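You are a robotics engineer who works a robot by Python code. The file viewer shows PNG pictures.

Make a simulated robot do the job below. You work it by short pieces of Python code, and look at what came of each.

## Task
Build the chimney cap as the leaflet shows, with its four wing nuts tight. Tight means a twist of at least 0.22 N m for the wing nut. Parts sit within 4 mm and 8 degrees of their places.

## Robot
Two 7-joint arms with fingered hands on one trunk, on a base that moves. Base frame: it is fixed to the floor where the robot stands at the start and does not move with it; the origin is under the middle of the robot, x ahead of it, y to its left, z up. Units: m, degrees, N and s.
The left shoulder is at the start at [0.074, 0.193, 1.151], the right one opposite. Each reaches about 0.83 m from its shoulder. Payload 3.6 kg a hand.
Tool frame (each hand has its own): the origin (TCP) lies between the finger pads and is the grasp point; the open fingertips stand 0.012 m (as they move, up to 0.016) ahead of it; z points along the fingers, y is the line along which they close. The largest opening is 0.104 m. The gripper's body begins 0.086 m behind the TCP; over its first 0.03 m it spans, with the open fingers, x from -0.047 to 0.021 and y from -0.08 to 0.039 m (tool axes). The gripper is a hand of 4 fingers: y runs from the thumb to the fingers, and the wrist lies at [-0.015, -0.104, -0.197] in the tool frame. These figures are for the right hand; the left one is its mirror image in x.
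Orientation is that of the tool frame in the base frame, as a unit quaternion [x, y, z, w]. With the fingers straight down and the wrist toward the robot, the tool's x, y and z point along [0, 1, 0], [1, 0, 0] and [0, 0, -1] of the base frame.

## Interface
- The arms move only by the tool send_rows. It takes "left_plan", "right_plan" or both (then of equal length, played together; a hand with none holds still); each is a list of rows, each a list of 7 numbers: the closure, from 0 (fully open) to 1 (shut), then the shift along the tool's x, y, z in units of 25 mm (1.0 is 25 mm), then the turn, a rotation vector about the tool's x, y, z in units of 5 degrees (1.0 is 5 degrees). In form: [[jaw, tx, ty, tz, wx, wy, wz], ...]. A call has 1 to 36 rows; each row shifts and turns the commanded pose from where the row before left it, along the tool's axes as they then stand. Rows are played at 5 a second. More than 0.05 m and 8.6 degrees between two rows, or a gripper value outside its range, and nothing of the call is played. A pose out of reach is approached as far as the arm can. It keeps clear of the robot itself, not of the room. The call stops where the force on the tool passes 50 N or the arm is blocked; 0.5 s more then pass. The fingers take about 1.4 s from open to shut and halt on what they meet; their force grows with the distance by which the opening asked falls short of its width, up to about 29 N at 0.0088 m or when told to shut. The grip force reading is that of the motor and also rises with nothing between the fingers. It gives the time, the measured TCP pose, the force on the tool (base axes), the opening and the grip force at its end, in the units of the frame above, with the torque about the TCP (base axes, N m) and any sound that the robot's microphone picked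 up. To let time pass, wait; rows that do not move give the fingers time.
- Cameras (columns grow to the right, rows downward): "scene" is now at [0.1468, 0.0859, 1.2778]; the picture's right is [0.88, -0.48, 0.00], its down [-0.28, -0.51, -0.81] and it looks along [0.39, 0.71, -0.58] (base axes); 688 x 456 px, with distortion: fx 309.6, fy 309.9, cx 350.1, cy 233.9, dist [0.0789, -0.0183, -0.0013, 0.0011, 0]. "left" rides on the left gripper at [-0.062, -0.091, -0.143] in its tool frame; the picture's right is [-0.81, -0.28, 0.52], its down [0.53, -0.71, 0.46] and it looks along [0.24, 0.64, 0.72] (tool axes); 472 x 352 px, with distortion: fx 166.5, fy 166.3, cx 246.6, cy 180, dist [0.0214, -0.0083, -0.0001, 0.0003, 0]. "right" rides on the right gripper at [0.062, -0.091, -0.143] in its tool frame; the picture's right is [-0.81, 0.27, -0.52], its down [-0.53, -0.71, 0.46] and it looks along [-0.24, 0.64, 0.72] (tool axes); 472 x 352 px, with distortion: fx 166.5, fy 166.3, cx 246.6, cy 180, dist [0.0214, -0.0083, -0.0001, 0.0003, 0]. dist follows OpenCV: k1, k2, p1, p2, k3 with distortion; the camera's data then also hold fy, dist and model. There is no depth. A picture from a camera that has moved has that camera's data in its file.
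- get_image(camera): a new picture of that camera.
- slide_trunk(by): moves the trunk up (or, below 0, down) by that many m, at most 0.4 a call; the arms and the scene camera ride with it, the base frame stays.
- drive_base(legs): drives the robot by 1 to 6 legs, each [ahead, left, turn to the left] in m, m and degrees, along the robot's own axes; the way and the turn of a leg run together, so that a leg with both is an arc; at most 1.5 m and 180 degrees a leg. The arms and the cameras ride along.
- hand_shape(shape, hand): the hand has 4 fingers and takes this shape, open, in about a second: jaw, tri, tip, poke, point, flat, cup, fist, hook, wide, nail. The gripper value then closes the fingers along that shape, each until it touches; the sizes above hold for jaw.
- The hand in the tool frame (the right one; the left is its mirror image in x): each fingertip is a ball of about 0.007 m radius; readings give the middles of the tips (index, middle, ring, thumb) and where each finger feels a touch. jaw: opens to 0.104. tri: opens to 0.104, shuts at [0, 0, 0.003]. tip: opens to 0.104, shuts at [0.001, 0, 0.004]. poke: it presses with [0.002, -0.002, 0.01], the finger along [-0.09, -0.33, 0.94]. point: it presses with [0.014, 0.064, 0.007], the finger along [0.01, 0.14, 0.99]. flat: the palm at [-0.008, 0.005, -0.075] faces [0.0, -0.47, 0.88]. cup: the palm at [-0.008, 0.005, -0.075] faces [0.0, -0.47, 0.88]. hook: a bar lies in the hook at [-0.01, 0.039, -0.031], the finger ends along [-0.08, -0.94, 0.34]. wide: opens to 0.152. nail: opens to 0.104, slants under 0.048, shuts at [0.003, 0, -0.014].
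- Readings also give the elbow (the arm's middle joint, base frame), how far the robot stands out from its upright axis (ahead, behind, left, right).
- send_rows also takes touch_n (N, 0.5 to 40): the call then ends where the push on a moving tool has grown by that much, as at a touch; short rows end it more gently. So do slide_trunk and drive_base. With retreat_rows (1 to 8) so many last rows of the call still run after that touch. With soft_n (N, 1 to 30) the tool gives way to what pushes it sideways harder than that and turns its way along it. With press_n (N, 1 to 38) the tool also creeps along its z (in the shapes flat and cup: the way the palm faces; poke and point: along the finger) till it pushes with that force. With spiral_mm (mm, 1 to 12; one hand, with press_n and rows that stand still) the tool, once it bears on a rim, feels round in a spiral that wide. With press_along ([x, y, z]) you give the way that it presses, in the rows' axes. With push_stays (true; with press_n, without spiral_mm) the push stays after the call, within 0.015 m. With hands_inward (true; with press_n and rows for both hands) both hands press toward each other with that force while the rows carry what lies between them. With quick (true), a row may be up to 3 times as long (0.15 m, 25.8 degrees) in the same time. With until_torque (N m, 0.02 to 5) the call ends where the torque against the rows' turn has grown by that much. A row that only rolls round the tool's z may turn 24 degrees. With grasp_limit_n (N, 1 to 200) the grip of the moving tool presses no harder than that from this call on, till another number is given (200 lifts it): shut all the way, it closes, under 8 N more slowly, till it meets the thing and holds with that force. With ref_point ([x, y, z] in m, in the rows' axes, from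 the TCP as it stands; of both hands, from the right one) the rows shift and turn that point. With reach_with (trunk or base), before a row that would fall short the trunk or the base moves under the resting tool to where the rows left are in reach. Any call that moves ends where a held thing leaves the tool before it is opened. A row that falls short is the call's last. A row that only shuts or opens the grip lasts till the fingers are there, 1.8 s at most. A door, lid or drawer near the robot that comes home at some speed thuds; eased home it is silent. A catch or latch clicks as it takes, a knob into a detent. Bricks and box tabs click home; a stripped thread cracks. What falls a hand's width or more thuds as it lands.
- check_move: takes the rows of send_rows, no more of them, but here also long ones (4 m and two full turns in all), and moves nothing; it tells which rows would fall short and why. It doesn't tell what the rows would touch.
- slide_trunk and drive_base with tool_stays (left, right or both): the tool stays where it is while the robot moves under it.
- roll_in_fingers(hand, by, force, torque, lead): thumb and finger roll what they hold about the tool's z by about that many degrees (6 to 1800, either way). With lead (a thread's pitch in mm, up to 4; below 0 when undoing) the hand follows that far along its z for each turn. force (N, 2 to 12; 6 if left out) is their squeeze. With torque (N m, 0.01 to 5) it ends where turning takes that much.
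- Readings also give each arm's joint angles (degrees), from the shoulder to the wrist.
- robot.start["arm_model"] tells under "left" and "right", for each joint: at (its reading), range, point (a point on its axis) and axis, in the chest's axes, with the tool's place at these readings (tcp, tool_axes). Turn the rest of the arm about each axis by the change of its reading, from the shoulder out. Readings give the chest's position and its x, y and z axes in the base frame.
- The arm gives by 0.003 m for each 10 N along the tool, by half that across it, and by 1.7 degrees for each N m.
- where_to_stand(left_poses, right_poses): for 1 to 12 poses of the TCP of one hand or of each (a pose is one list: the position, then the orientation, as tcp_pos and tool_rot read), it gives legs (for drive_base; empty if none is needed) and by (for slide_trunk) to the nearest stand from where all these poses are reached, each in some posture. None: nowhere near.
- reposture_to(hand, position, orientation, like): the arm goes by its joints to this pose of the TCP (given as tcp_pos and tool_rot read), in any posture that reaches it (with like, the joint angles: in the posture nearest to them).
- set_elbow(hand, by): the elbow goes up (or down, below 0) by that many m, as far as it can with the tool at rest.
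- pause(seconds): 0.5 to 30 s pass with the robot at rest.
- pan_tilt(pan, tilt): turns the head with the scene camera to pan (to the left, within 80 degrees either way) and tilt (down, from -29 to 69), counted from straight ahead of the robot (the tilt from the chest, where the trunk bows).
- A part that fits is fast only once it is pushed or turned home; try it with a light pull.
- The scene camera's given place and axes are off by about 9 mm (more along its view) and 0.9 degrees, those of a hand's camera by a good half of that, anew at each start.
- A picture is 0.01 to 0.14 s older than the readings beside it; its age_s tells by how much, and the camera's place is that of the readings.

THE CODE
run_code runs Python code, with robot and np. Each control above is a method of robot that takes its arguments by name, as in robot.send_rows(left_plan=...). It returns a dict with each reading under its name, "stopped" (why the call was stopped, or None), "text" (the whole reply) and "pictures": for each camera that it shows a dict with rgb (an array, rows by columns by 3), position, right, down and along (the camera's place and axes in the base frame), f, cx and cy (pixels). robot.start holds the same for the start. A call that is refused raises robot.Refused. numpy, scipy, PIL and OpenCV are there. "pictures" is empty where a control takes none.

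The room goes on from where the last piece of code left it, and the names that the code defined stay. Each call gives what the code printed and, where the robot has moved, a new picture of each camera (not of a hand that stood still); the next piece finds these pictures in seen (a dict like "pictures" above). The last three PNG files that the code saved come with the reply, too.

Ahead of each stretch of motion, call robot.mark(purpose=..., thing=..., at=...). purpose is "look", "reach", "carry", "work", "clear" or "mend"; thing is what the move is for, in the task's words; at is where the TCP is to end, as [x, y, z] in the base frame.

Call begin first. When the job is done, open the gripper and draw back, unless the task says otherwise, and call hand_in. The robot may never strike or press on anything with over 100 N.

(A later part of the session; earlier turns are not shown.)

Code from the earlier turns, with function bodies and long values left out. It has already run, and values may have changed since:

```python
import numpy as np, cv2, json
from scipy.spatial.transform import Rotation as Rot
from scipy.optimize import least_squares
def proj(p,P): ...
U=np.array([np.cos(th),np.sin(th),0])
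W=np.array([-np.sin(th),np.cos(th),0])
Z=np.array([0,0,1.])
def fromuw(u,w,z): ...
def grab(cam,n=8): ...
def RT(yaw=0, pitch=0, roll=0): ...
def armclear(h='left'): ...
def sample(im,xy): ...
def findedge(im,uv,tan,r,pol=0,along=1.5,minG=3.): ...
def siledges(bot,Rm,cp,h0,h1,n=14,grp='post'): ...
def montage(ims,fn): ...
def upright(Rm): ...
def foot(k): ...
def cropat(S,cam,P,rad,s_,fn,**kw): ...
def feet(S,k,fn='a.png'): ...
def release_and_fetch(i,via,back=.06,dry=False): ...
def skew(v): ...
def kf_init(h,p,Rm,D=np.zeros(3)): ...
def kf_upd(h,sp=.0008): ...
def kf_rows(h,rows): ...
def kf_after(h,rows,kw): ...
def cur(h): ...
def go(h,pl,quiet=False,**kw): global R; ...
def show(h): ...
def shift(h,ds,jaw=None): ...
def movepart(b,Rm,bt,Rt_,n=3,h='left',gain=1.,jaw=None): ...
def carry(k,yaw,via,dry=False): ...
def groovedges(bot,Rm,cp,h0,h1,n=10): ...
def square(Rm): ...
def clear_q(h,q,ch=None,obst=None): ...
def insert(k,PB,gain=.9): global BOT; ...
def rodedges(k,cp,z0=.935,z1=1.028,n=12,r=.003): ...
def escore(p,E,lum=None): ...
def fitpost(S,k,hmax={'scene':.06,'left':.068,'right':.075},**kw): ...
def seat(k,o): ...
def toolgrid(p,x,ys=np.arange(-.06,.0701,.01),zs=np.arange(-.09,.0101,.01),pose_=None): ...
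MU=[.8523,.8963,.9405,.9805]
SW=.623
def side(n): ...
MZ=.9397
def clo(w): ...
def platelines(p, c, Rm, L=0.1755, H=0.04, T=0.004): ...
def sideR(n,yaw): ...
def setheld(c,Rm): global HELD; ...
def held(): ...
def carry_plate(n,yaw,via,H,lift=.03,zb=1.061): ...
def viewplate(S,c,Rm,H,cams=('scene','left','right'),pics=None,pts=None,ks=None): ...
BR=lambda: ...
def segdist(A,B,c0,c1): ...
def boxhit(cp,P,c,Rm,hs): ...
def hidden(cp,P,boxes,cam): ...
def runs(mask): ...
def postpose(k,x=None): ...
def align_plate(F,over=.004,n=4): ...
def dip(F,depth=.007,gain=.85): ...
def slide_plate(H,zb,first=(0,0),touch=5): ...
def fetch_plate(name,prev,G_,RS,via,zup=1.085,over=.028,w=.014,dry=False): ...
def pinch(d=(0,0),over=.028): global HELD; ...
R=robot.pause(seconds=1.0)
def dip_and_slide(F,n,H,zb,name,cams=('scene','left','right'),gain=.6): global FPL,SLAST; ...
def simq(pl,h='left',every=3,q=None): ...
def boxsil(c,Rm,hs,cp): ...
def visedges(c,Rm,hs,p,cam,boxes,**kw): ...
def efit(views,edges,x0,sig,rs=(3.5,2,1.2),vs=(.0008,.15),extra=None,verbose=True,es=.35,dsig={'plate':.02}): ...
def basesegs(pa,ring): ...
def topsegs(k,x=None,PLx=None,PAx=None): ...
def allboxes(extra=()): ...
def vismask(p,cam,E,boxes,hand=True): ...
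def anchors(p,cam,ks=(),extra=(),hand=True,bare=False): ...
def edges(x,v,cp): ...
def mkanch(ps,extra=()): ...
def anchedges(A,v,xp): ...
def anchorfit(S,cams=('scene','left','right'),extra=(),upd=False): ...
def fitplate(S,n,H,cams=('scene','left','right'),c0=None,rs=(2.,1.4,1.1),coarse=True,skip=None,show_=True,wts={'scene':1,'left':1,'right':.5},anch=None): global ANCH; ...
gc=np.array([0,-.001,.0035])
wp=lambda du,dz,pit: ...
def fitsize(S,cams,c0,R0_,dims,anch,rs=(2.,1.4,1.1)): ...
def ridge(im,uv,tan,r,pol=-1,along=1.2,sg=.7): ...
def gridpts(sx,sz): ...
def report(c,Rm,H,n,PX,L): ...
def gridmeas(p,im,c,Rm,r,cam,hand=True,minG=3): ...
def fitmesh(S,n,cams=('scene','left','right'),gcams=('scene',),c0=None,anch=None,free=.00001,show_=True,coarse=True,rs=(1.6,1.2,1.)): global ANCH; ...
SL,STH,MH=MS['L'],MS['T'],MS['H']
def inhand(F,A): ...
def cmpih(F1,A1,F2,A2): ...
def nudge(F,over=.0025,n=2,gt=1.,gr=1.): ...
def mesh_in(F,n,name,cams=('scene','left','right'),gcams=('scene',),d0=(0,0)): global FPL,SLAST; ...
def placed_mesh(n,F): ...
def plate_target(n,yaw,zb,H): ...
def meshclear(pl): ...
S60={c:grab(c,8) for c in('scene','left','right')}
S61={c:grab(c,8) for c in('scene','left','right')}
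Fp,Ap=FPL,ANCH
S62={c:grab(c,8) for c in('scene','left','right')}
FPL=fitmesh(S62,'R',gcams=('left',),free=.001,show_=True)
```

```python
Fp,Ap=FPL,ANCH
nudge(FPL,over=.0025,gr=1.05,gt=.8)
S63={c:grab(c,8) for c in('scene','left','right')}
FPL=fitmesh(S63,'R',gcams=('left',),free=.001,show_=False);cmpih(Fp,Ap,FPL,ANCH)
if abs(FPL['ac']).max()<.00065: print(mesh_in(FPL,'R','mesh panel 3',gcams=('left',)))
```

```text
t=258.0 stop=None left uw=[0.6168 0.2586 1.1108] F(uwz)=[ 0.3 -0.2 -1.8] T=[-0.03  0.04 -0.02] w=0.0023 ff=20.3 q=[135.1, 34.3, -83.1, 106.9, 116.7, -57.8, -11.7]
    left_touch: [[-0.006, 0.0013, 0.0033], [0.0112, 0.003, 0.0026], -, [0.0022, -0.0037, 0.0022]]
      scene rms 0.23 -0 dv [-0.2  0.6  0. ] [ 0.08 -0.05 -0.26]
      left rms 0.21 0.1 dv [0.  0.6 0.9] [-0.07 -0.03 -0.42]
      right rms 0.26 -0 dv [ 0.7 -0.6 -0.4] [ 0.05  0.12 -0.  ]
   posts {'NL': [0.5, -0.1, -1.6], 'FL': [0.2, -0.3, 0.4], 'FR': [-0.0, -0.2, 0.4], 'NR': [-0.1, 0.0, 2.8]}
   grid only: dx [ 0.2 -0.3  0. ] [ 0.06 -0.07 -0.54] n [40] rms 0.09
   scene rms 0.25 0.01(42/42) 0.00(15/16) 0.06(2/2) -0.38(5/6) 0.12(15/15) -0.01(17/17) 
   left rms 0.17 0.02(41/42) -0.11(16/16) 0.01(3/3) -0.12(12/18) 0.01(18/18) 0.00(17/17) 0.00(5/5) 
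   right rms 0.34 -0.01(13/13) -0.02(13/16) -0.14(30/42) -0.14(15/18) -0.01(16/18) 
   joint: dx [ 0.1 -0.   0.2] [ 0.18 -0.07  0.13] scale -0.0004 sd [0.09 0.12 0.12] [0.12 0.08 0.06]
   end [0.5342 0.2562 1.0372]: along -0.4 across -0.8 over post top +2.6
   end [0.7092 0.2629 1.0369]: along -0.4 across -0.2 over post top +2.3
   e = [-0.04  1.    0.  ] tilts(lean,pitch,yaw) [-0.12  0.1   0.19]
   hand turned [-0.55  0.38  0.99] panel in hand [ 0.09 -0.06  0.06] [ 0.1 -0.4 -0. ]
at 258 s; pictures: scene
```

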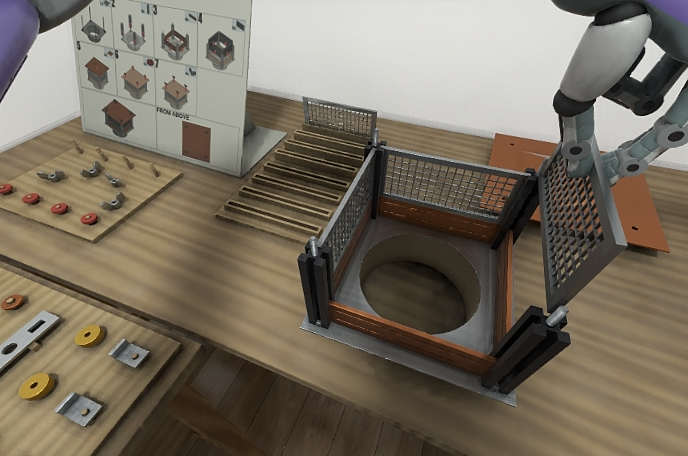

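```python
print(mesh_in(FPL,'R','mesh panel 3',gcams=('left',),d0=(.0002,.0005)))
```

```text
t=259.0 stop=None left uw=[0.6172 0.2587 1.1013] F(uwz)=[ 0.5  0.5 -1.7] T=[0.02 0.   0.05] w=0.0025 ff=19.4 q=[134.3, 34.5, -83.5, 107.6, 115.7, -57.0, -11.5]
    left_touch: [[-0.0082, 0.0003, 0.0035], [0.0104, 0.0017, 0.0024], -, [0.0023, -0.0052, 0.0031]]
      scene rms 0.25 -  dv [ 0.   0.7 -0. ] [ 0.08 -0.06 -0.26]
      left rms 0.19 0.2 dv [0.2 0.  0.5] [-0.   -0.07 -0.26]
      right rms 0.29 -0 dv [ 0.6 -0.6 -0.3] [0.02 0.12 0.  ]
   posts {'NL': [0.4, -0.4, -1.5], 'FL': [0.3, -0.5, 0.2], 'FR': [-0.0, -0.2, 0.5], 'NR': [-0.1, 0.1, 2.5]}
   grid only: dx [-0.7  0.   0. ] [ 0.09  0.29 -1.11] n [40] rms 0.1
   scene rms 0.24 0.00(39/39) -0.14(16/17) 0.21(2/2) -0.68(4/5) 0.13(12/12) 0.04(18/18) 
   left rms 0.22 0.01(40/41) -0.01(17/17) 0.21(2/2) -0.16(15/17) 0.05(16/17) 0.00(18/18) -0.09(4/4) 
   right rms 0.30 0.06(12/13) 0.02(13/16) 0.01(30/41) -0.39(13/17) -0.02(15/17) 
   joint: dx [-0.8  0.2  1.5] [-0.14  0.14 -0.67] scale -0.0002 sd [0.09 0.12 0.13] [0.13 0.08 0.06]
   end [0.5336 0.2572 1.0295]: along -1.0 across +0.3 over post top -5.1
   end [0.7087 0.2618 1.0287]: along -1.0 across -1.2 over post top -5.9
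   e = [-0.04  1.    0.  ] tilts(lean,pitch,yaw) [-0.26  0.24 -0.51]
t=262.9 stop=stopped in row 9 (left hand): the force on the tool changed by as much as was asked; the commanded pose now lies on the row's line, as far along as the tool got left uw=[0.6165 0.2592 1.0288] F(uwz)=[-0.6 -0.6 -0.2] T=[-0.   -0.01 -0.03] w=0.0035 ff=19.9 q=[127.7, 36.1, -88.7, 112.1, 107.8, -49.9, -11.7]
    left_touch: [[-0.0042, 0.0003, 0.0018], [0.0109, 0.0004, 0.0024], -, [0.004, -0.0047, 0.0033]]
   elbow [0.536 0.662 1.19 ] wrist [0.628 0.389 1.21 ] axis-to-rod {'NL': 0.171, 'FL': 0.181, 'FR': 0.219, 'NR': 0.228}
   lower edge over its seat mm 0.5
scene crop 479 154 5
left crop 152 141 6
right crop 40 133 7
True
at 263 s; pictures: scene, left, a.png, b.png, c.png
```

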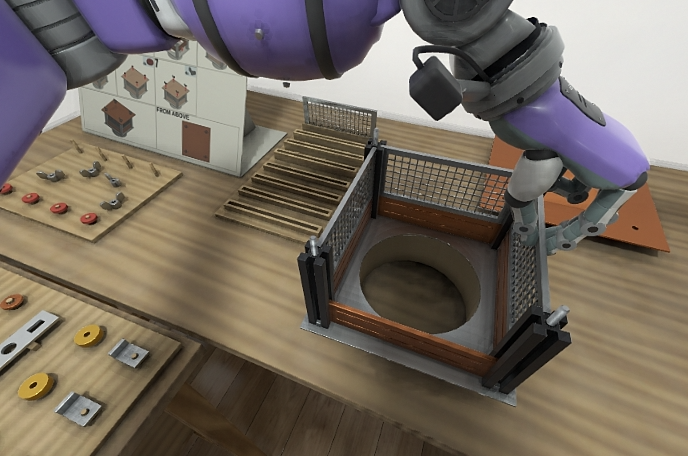

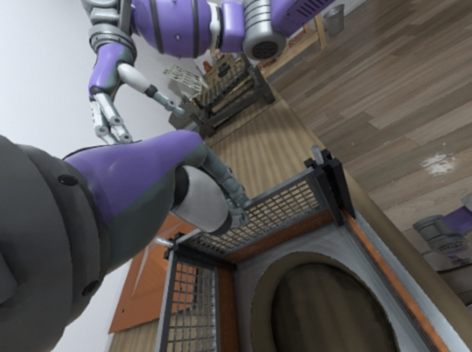

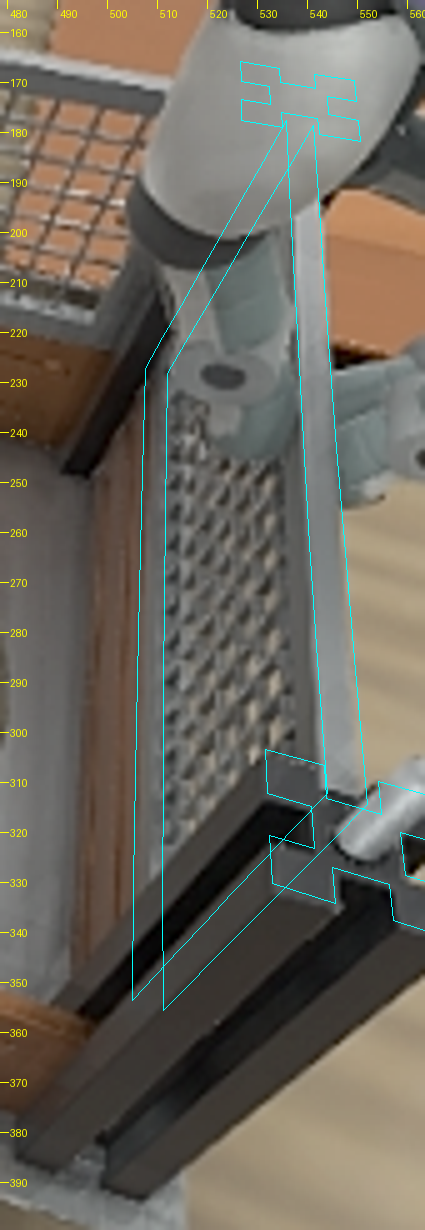

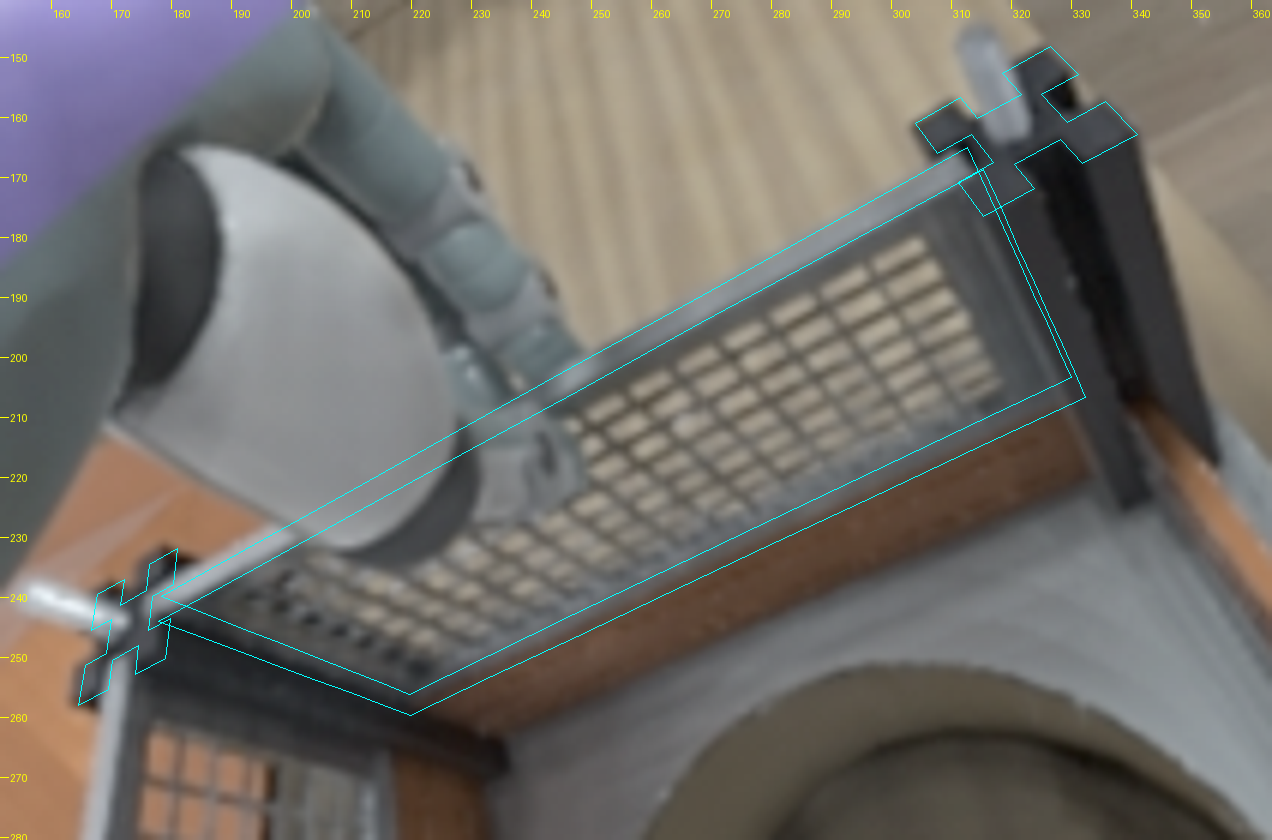

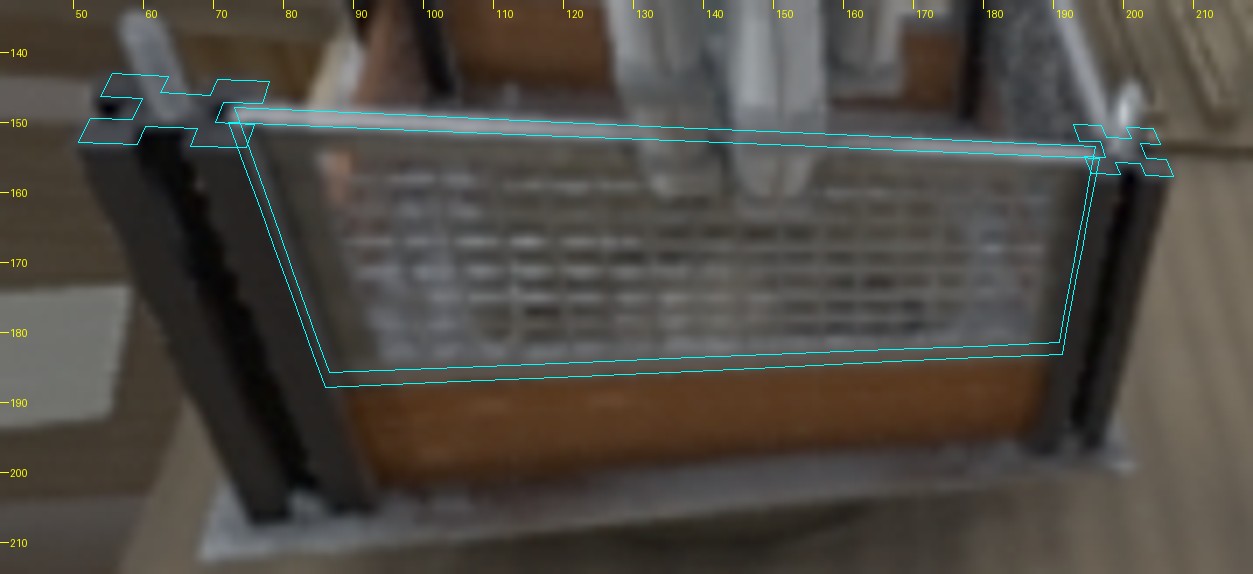

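```python
placed_mesh('R',FPL)
for pit in(9,11,13):
    RS=RT(0,pit)
    GM=fromuw(MU[3],SW-.001,MZ-.0100)-RS@gc
    via=[(fromuw(.75,.45,1.09),RT(-48,7)),(fromuw(.93,.605,1.04),RT(-6,pit))]
    fetch_plate('mesh panel 4','mesh panel 3',GM,RS,via,zup=1.084,over=.026,w=.013,dry=True)
```

```text
21
   CHECK: every row is in reach
21
   CHECK: every row is in reach
21
   CHECK: every row is in reach
at 263 s; pictures: scene
```

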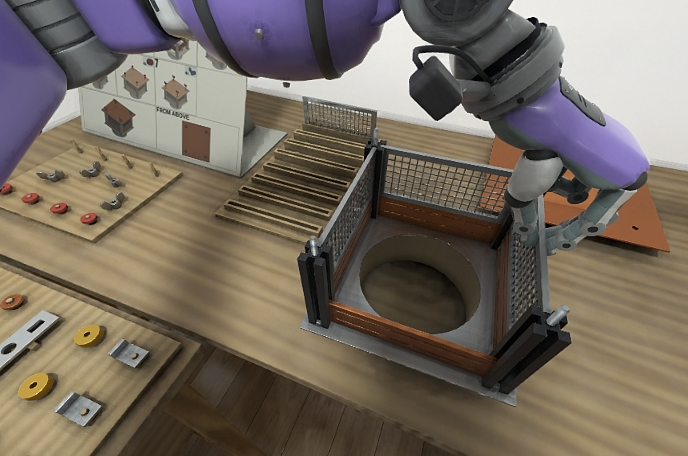

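```python
RS=RT(0,10)
GM=fromuw(MU[3],SW-.001,MZ-.0100)-RS@gc
S64=fetch_plate('mesh panel 4','mesh panel 3',GM,RS,[(fromuw(.75,.45,1.09),RT(-48,7)),(fromuw(.93,.605,1.04),RT(-6,10))],zup=1.084,over=.026,w=.013)
if S64:
    viewplate(S64,fromuw(MU[3],SW-.001,MZ-.001),np.array([W,-U,Z]).T,MH,cams=('scene','left'),ks=['FR'])
```

```text
21
   CHECK: every row is in reach
t=269.1 stop=None left uw=[0.9829 0.6246 0.9592] F(uwz)=[-0.1  0.6  0.2] T=[ 0.02 -0.02 -0.02] w=0.012 ff=0.1 q=[118.6, 28.6, -94.1, 31.0, 89.7, -40.3, 5.3]
   elbow [0.557 0.625 1.147] wrist [0.846 0.638 1.135] axis-to-rod {'NL': 0.178, 'FL': 0.198, 'FR': 0.378, 'NR': 0.343}
[[-0.0092, 0.0136, 0.004], [0.0083, 0.0143, 0.0037], [0.0249, -0.0067, -0.0553], [-0.0005, -0.0138, 0.0032]] err [ 2.   2.6 -0.1]
scene crop 280 80 11
left crop 171 153 6
at 269 s; pictures: scene, left, a.png, b.png
```

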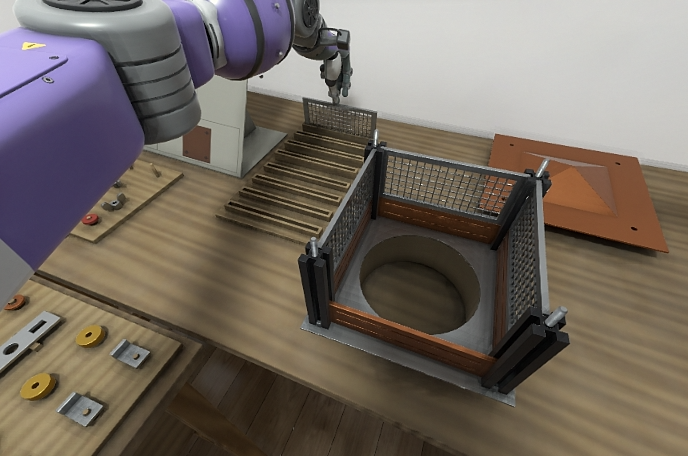

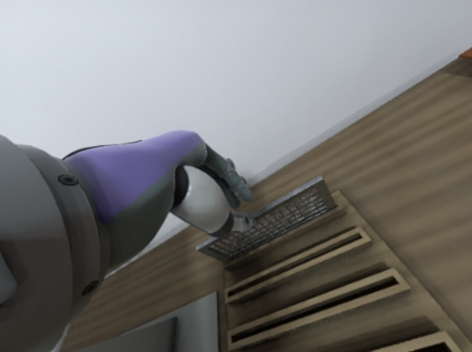

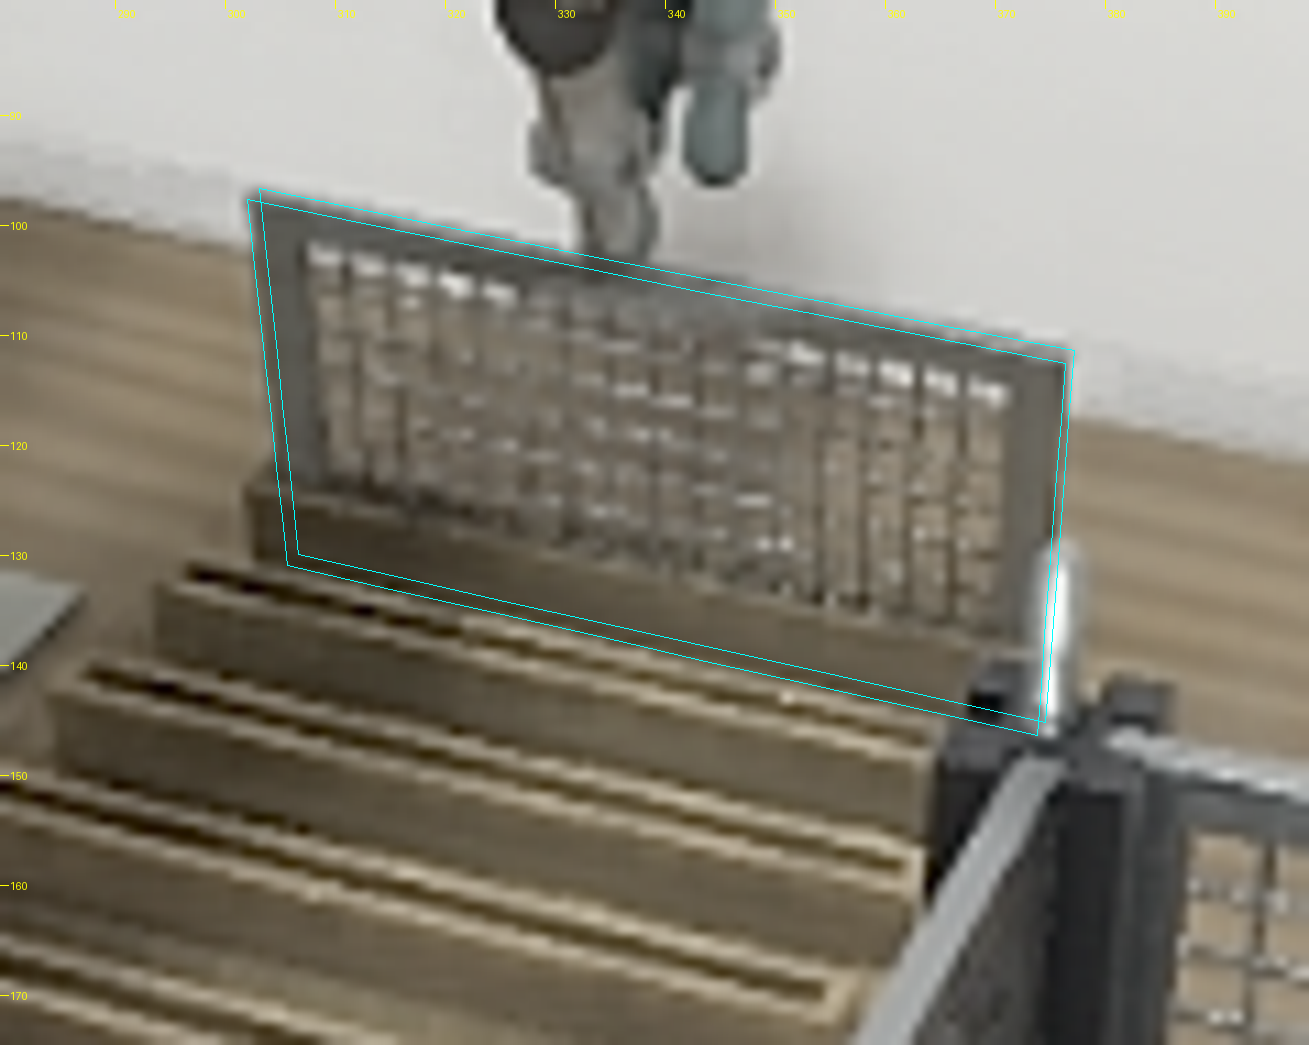

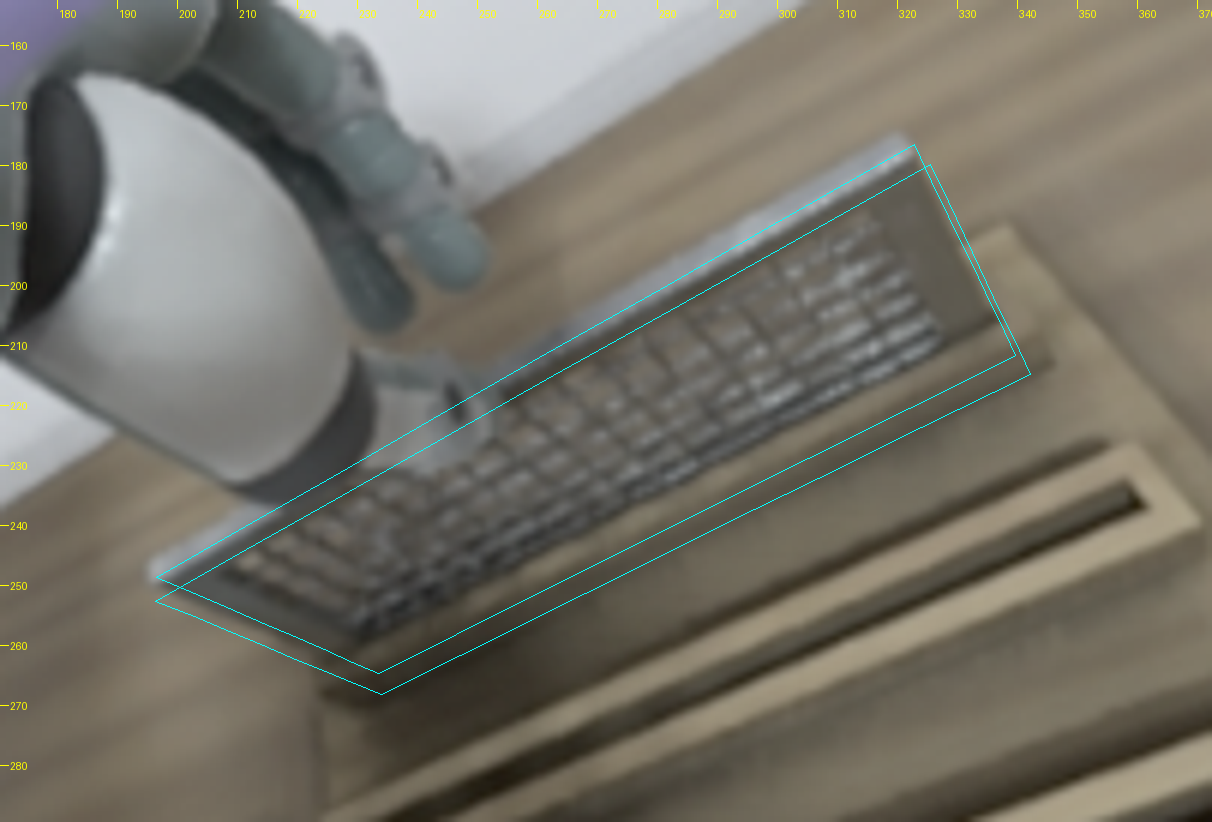

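```python
ok=pinch((.0025,-.0005),over=.0265);print(ok,R['left_fingertips'])
HELD=(np.array([0.,-.0005,-.0058]),np.diag([1.,-1,-1])@Rot.from_euler('x',8,degrees=True).as_matrix())
S65={c:grab(c,4) for c in('scene','left')}
c,Rm=held();viewplate(S65,c,Rm,MH,cams=('scene','left'),ks=['FR'])
```

```text
t=270.8 stop=None left uw=[0.9849 0.6207 0.9322] F(uwz)=[-0.4  0.1 -0.7] T=[ 0.06  0.02 -0.01] w=0.012 ff=0.0 q=[115.5, 26.3, -92.4, 26.8, 90.3, -38.1, 2.5]
t=271.7 stop=None left uw=[0.9847 0.6212 0.9322] F(uwz)=[-0.4  0.4 -0.5] T=[0.   0.01 0.  ] w=0.0009 ff=20.1 q=[115.5, 26.4, -92.4, 26.9, 90.3, -38.1, 2.5]
    left_mean force: [-0.04, 0.05, -0.03]
    left_touch: [[-0.0096, 0.0038, 0.0029], [0.0103, 0.0033, 0.003], -, [0.0004, -0.0022, 0.0043]]
True [[-0.0092, 0.0064, 0.0041], [0.0094, 0.0076, 0.0043], [0.026, -0.0073, -0.0559], [-0.0006, -0.0101, 0.0032]]
scene crop 281 80 11
left crop 153 135 6
at 272 s; pictures: scene, left, a.png, b.png
```

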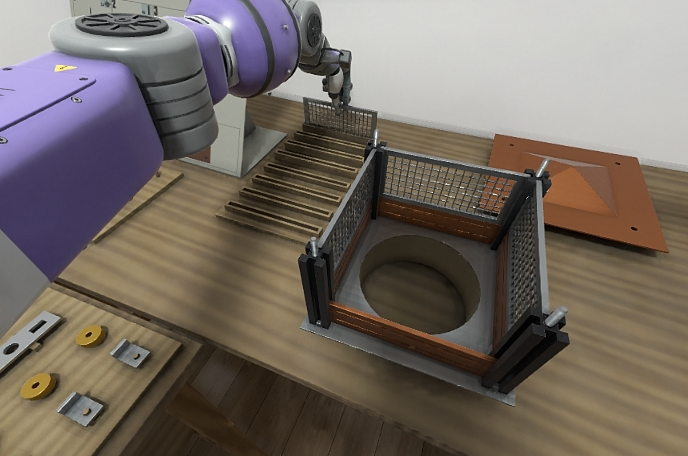

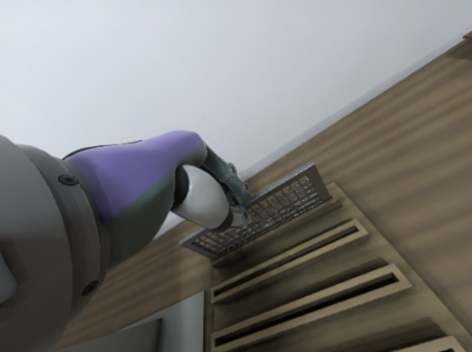

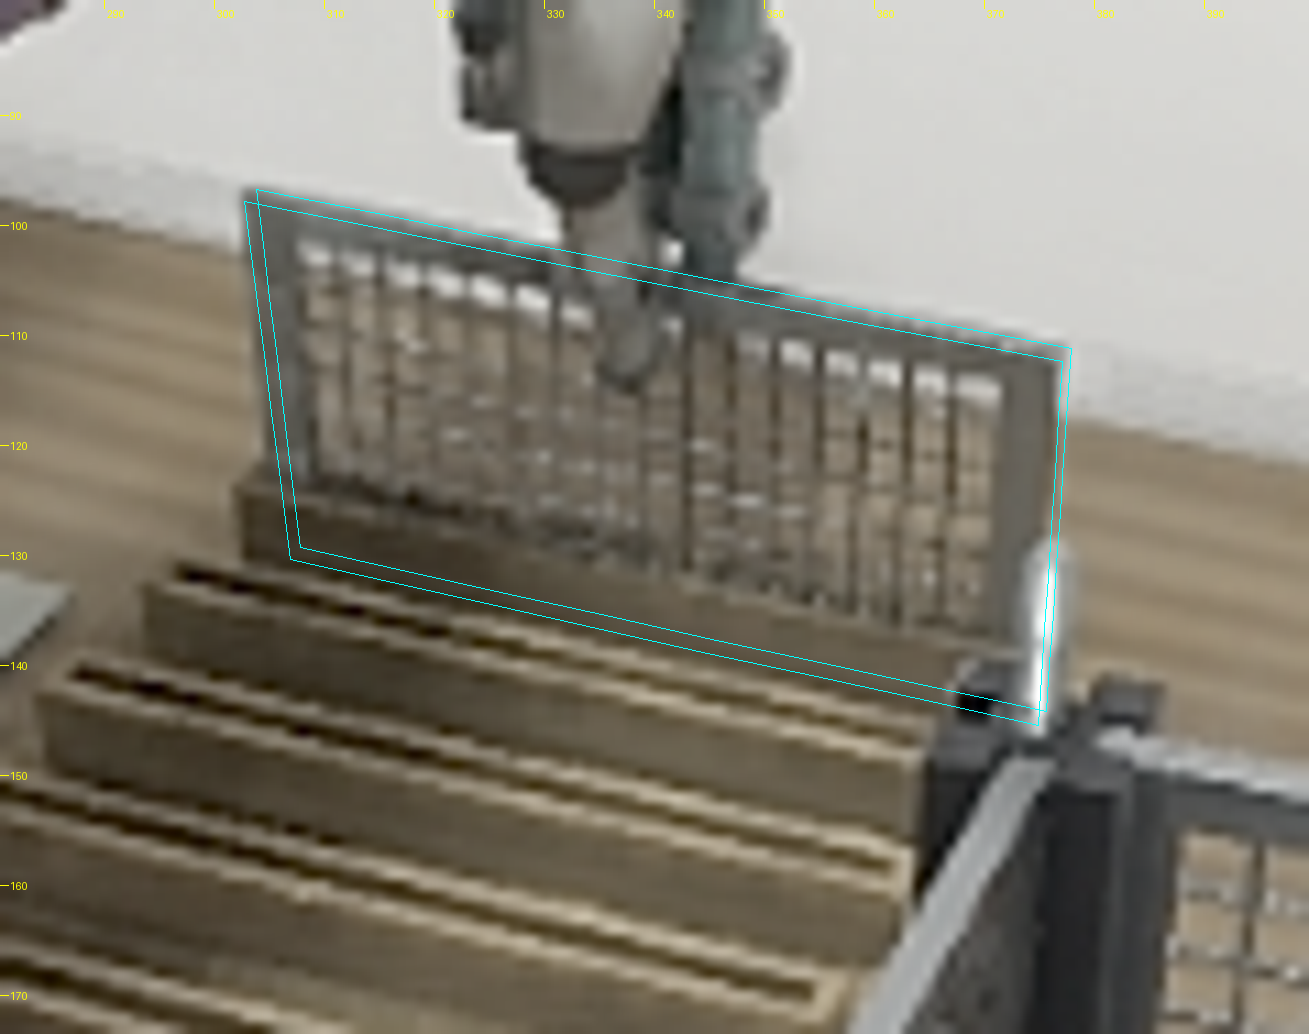

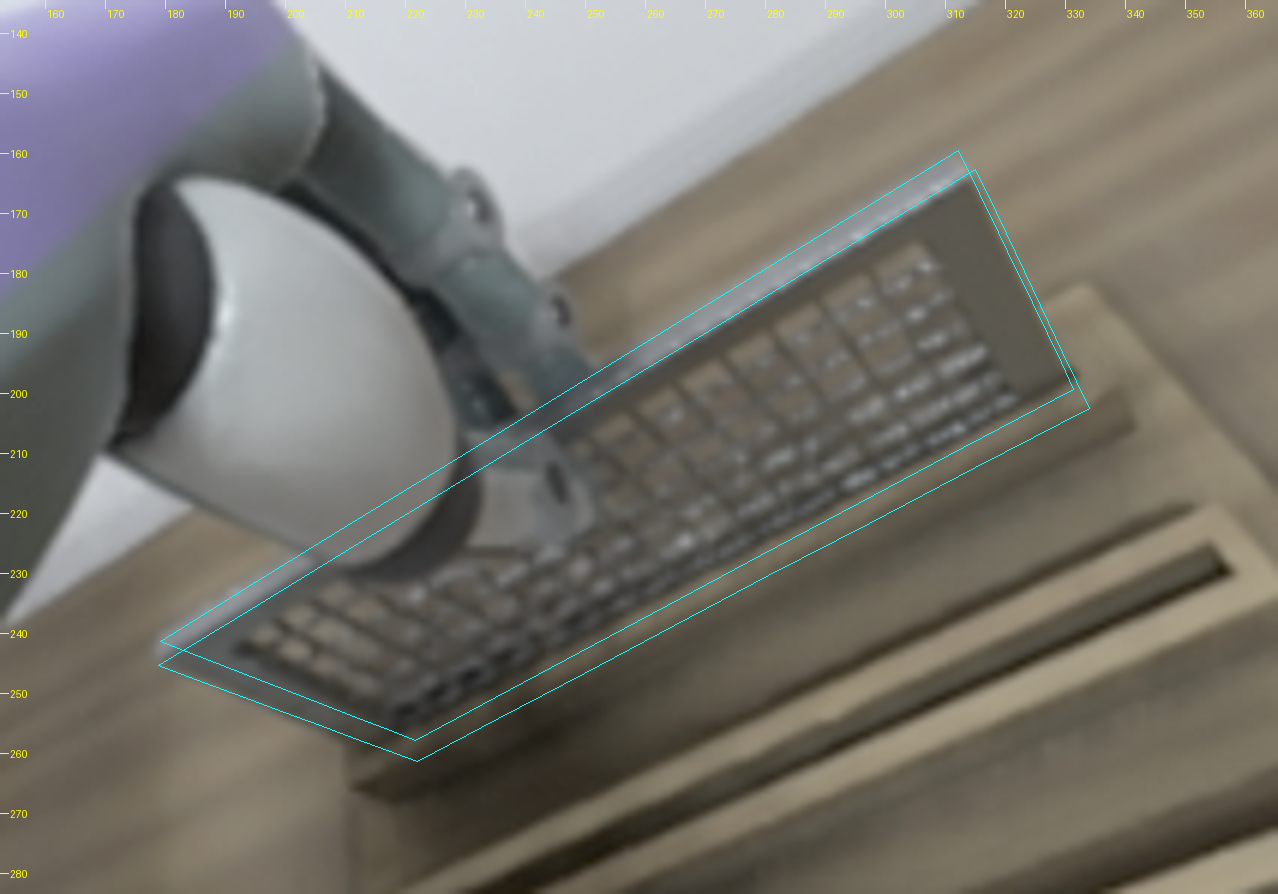

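```python
HELD=(np.array([0.001,-.0005,-.0058]),np.diag([1.,-1,-1])@Rot.from_euler('x',8,degrees=True).as_matrix())
pl=carry_plate('N',-180,[(fromuw(.925,.617,1.06),RT(-10,9)),(fromuw(.78,.545,1.15),RT(-62,8)),(fromuw(.635,.435,1.152),RT(-125,8))],MH,lift=.032,zb=1.06)
if pl: meshclear(pl)
```

```text
36
   CHECK: every row is in reach
   clearance of lower edge [273, 273, 273, 273, 273, 264, 246, 225, 203, 177, 151, 124, 98, 75, 56, 46, 45, 45, 44, 44, 43, 34, 25, 23, 23, 23, 23, 23, 23, 22, 21, 20, 18, 16, 13, 5]
at 272 s; pictures: scene
```

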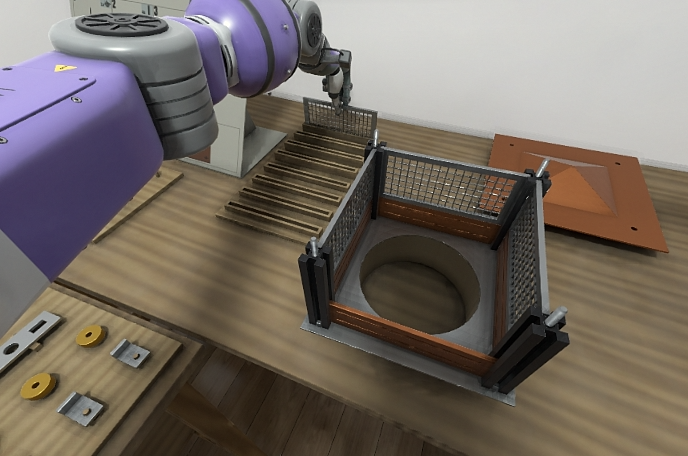

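```python
robot.mark(purpose='carry',thing='mesh panel 4',at=pl[-1][0].tolist())
go('left',pl);armclear()
S66={c:grab(c,8) for c in('scene','left','right')}
FPL=fitmesh(S66,'N',gcams=('scene',),free=.001)
```

```text
t=279.2 stop=None left uw=[0.5225 0.3513 1.1347] F(uwz)=[ 0.6 -0.5  0. ] T=[-0.02  0.04 -0.02] w=0.0014 ff=20.6 q=[126.5, 21.9, -69.8, 94.8, 148.2, -113.1, -81.3]
    left_touch: [[-0.0094, 0.0016, 0.0026], [0.0105, 0.0026, 0.0028], -, [0.001, -0.0032, 0.0033]]
   elbow [0.563 0.593 1.202] wrist [0.652 0.341 1.314] axis-to-rod {'NL': 0.185, 'FL': 0.225, 'FR': 0.278, 'NR': 0.293}
      scene rms 0.22 -0 dv [-0.1  0.4  0.5] [ 0.02 -0.04 -0.25]
      left rms 0.44 - - dv [ 0.2 -0.1 -0.1] [ 0.    0.05 -0.01]
      right rms 0.27 -0 dv [ 0.9 -0.4  0.2] [ 0.08  0.02 -0.09]
   posts {'NL': [1.0, 0.1, -0.0], 'FL': [0.1, -0.4, -0.1], 'FR': [-0.2, -0.1, 0.2], 'NR': [-0.0, 0.2, 1.7]}
   grid only: dx [ 5.6 -3.4 -1.1] [-1.18  1.94 -0.17] n [116] rms 0.39
numpy/_core/_methods.py:222: RuntimeWarning: Degrees of freedom <= 0 for slice
  ret = _var(a, axis=axis, dtype=dtype, out=out, ddof=ddof,
numpy/_core/_methods.py:180: RuntimeWarning: invalid value encountered in divide
  arrmean = um.true_divide(arrmean, div, out=arrmean,
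numpy/_core/_methods.py:214: RuntimeWarning: invalid value encountered in scalar divide
  ret = ret.dtype.type(ret / rcount)
   scene rms 0.45 0.27(11/11) - -0.11(41/42) -0.04(7/18) -0.40(14/18) 0.02(11/11) - 
   left rms nan - - - - - - - 
   right rms 0.50 0.06(31/42) -1.02(1/5) 0.46(1/18) - 0.17(5/7) 
   joint: dx [ 5.3 -3.1 -1.1] [-1.39  1.55 -0.82] scale 0.0002 sd [0.1  0.2  0.16] [0.16 0.09 0.1 ]
   end [0.5172 0.4347 1.0625]: along +3.9 across -3.9 over post top +27.9
   end [0.5208 0.2596 1.0577]: along +3.8 across -6.0 over post top +23.1
   e = [ 1.    0.03 -0.  ] tilts(lean,pitch,yaw) [-1.38  1.58 -0.64]
scene crop 281 133 3
left crop 153 136 6
right crop 5 14 8
at 279 s; pictures: scene, left, a.png, b.png, c.png
```

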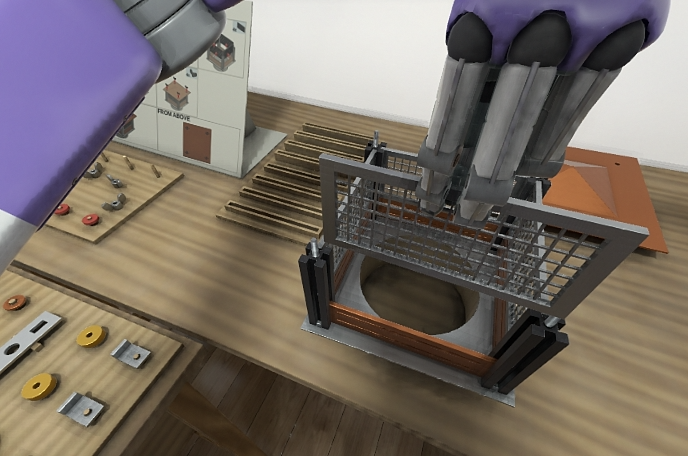

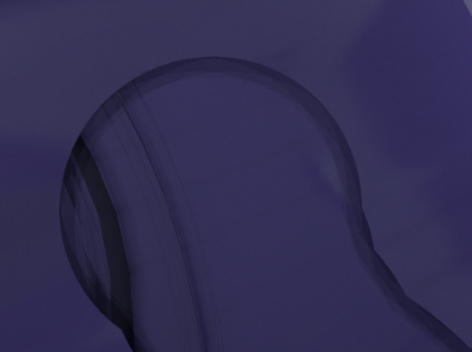

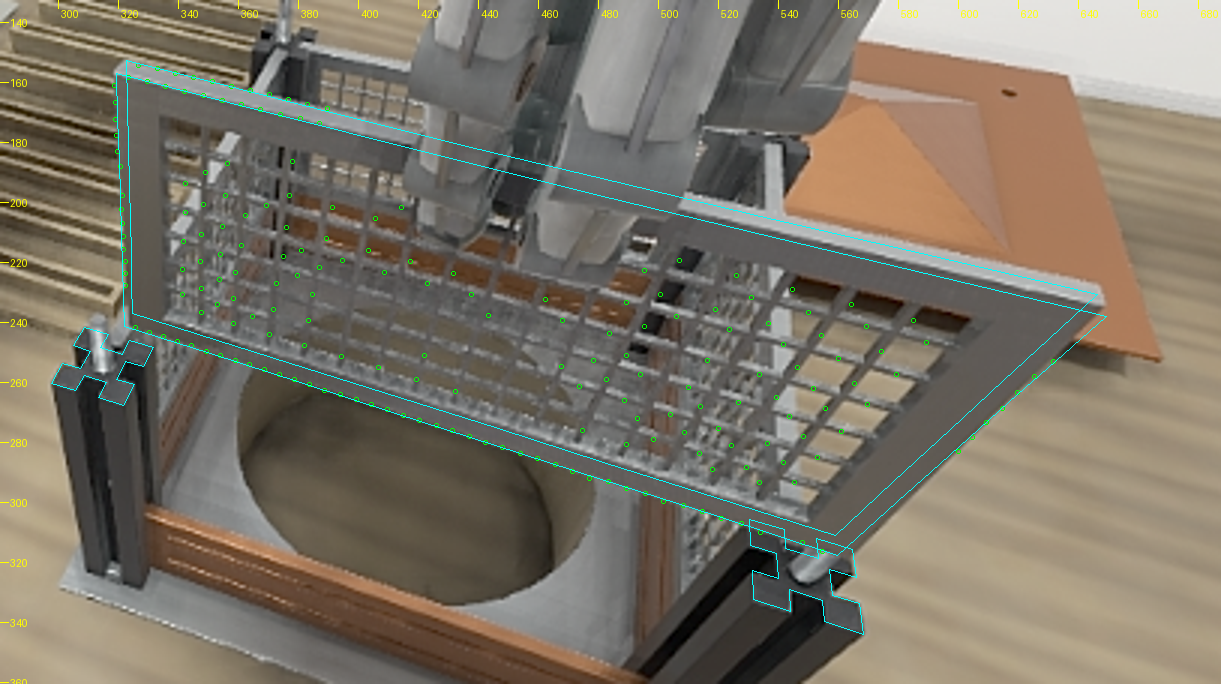

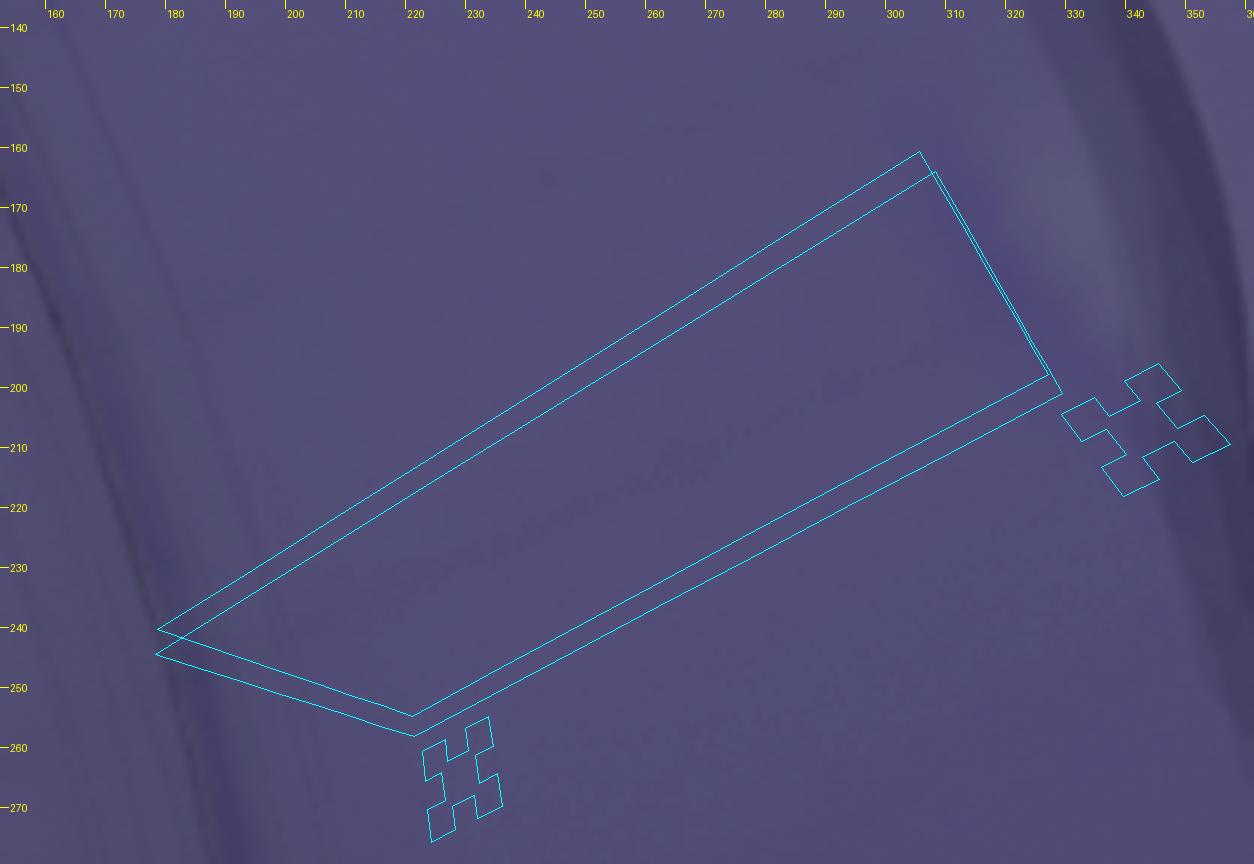

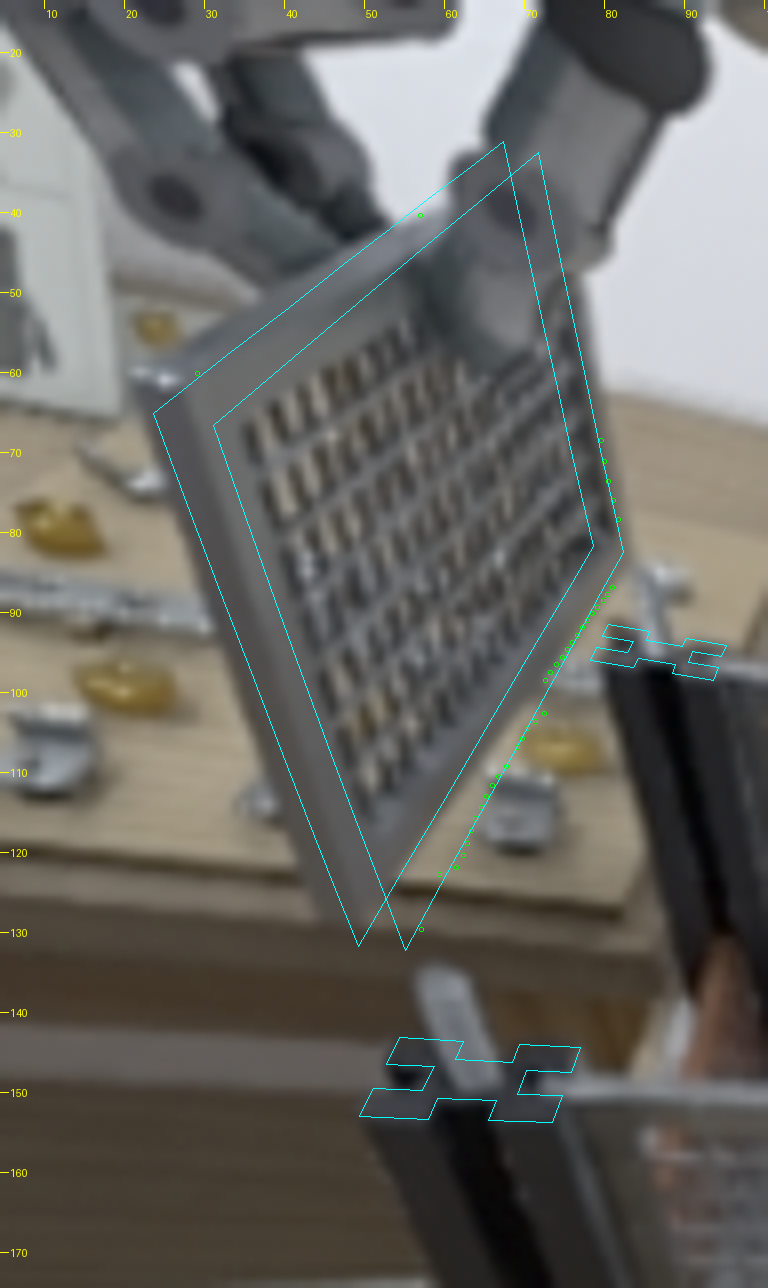

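```python
def seed(A,obs,c0=None):
    c0,R0_=c0 or held()
    # obs: (cam, su(+1 far face), sw(+1 left end), top(1/0), x,y)
    def f(x):
        Rm=R0_@Rot.from_rotvec(x[3:]).as_matrix();c=c0+x[:3];r=[]
        for cam,su,sw,t,a,b in obs:
            P=c+Rm[:,0]*np.sign(Rm[:,0]@W)*sw*SL/2+Rm[:,1]*np.sign(Rm[:,1]@U)*su*STH/2-Rm[:,2]*MH*(1-t)
            r+=list(proj(A[0][cam],[P])[0]-[a,b])
        return np.array(r)
    s=least_squares(f,np.zeros(6),loss='soft_l1');print(s.fun.round(1));return c0+s.x[:3],R0_@Rot.from_rotvec(s.x[3:]).as_matrix()
A66=anchorfit(S66,('scene','right'),[(FPL['top']-Z*.04,FPL['R'],np.array([.095,.012,.046]))])
c0=seed(A66,[('scene',-1,1,1,319.5,157),('scene',1,1,1,322.5,152.7),('scene',1,-1,1,646,228),('scene',-1,-1,1,648.5,233.5),('scene',-1,1,0,322,242),('right',-1,-1,1,21,60),('right',1,-1,1,28,62),('right',-1,-1,0,44,129),('right',1,-1,0,50,130),('right',1,1,0,83,83)])
FPL=fitmesh(S66,'N',cams=('scene','right'),gcams=(),c0=c0,anch=A66,free=.001,coarse=False,rs=(2,1.4,1))
```

```text
scene rms 0.21 -0 dv [0.2 0.2 0.4] [-0.   -0.08 -0.27]
      right rms 0.28 -0 dv [ 1.  -0.3  0. ] [ 0.08  0.01 -0.06]
   posts {'NL': [0.8, 0.1, 0.1], 'FL': [0.1, -0.3, -0.4], 'FR': [-0.2, -0.1, 0.2], 'NR': [-0.2, 0.2, 1.1]}
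[ -82.5   80.   -85.1   84.7 -202.6  215.4 -204.1  210.9  -39.8   40.2   19.9  -19.1   16.8  -17.2   42.6  -42.4   39.6  -40.4    0.     0. ]
   scene rms 0.53 -0.20(15/42) -0.13(12/42) 0.02(10/18) - 0.07(10/42) 
   right rms 0.53 0.42(11/29) 0.12(17/42) 0.51(3/5) -0.20(10/18) 
   joint: dx [-0.2  0.6 -0.1] [-0.12 -0.94  0.38] scale 0.0 sd [0.36 0.23 0.4 ] [0.32 0.35 0.18]
   end [0.4846 0.4765 0.9187]: along -38.9 across -35.1 over post top -115.9
   end [0.5314 0.3164 0.9726]: along -52.6 across +6.5 over post top -62.0
   e = [ 1.    0.03 -0.  ] tilts(lean,pitch,yaw) [ 30.29 -13.91  18.46]
scene crop 206 310 5
right crop 26 86 12
at 279 s; pictures: a.png, b.png
```

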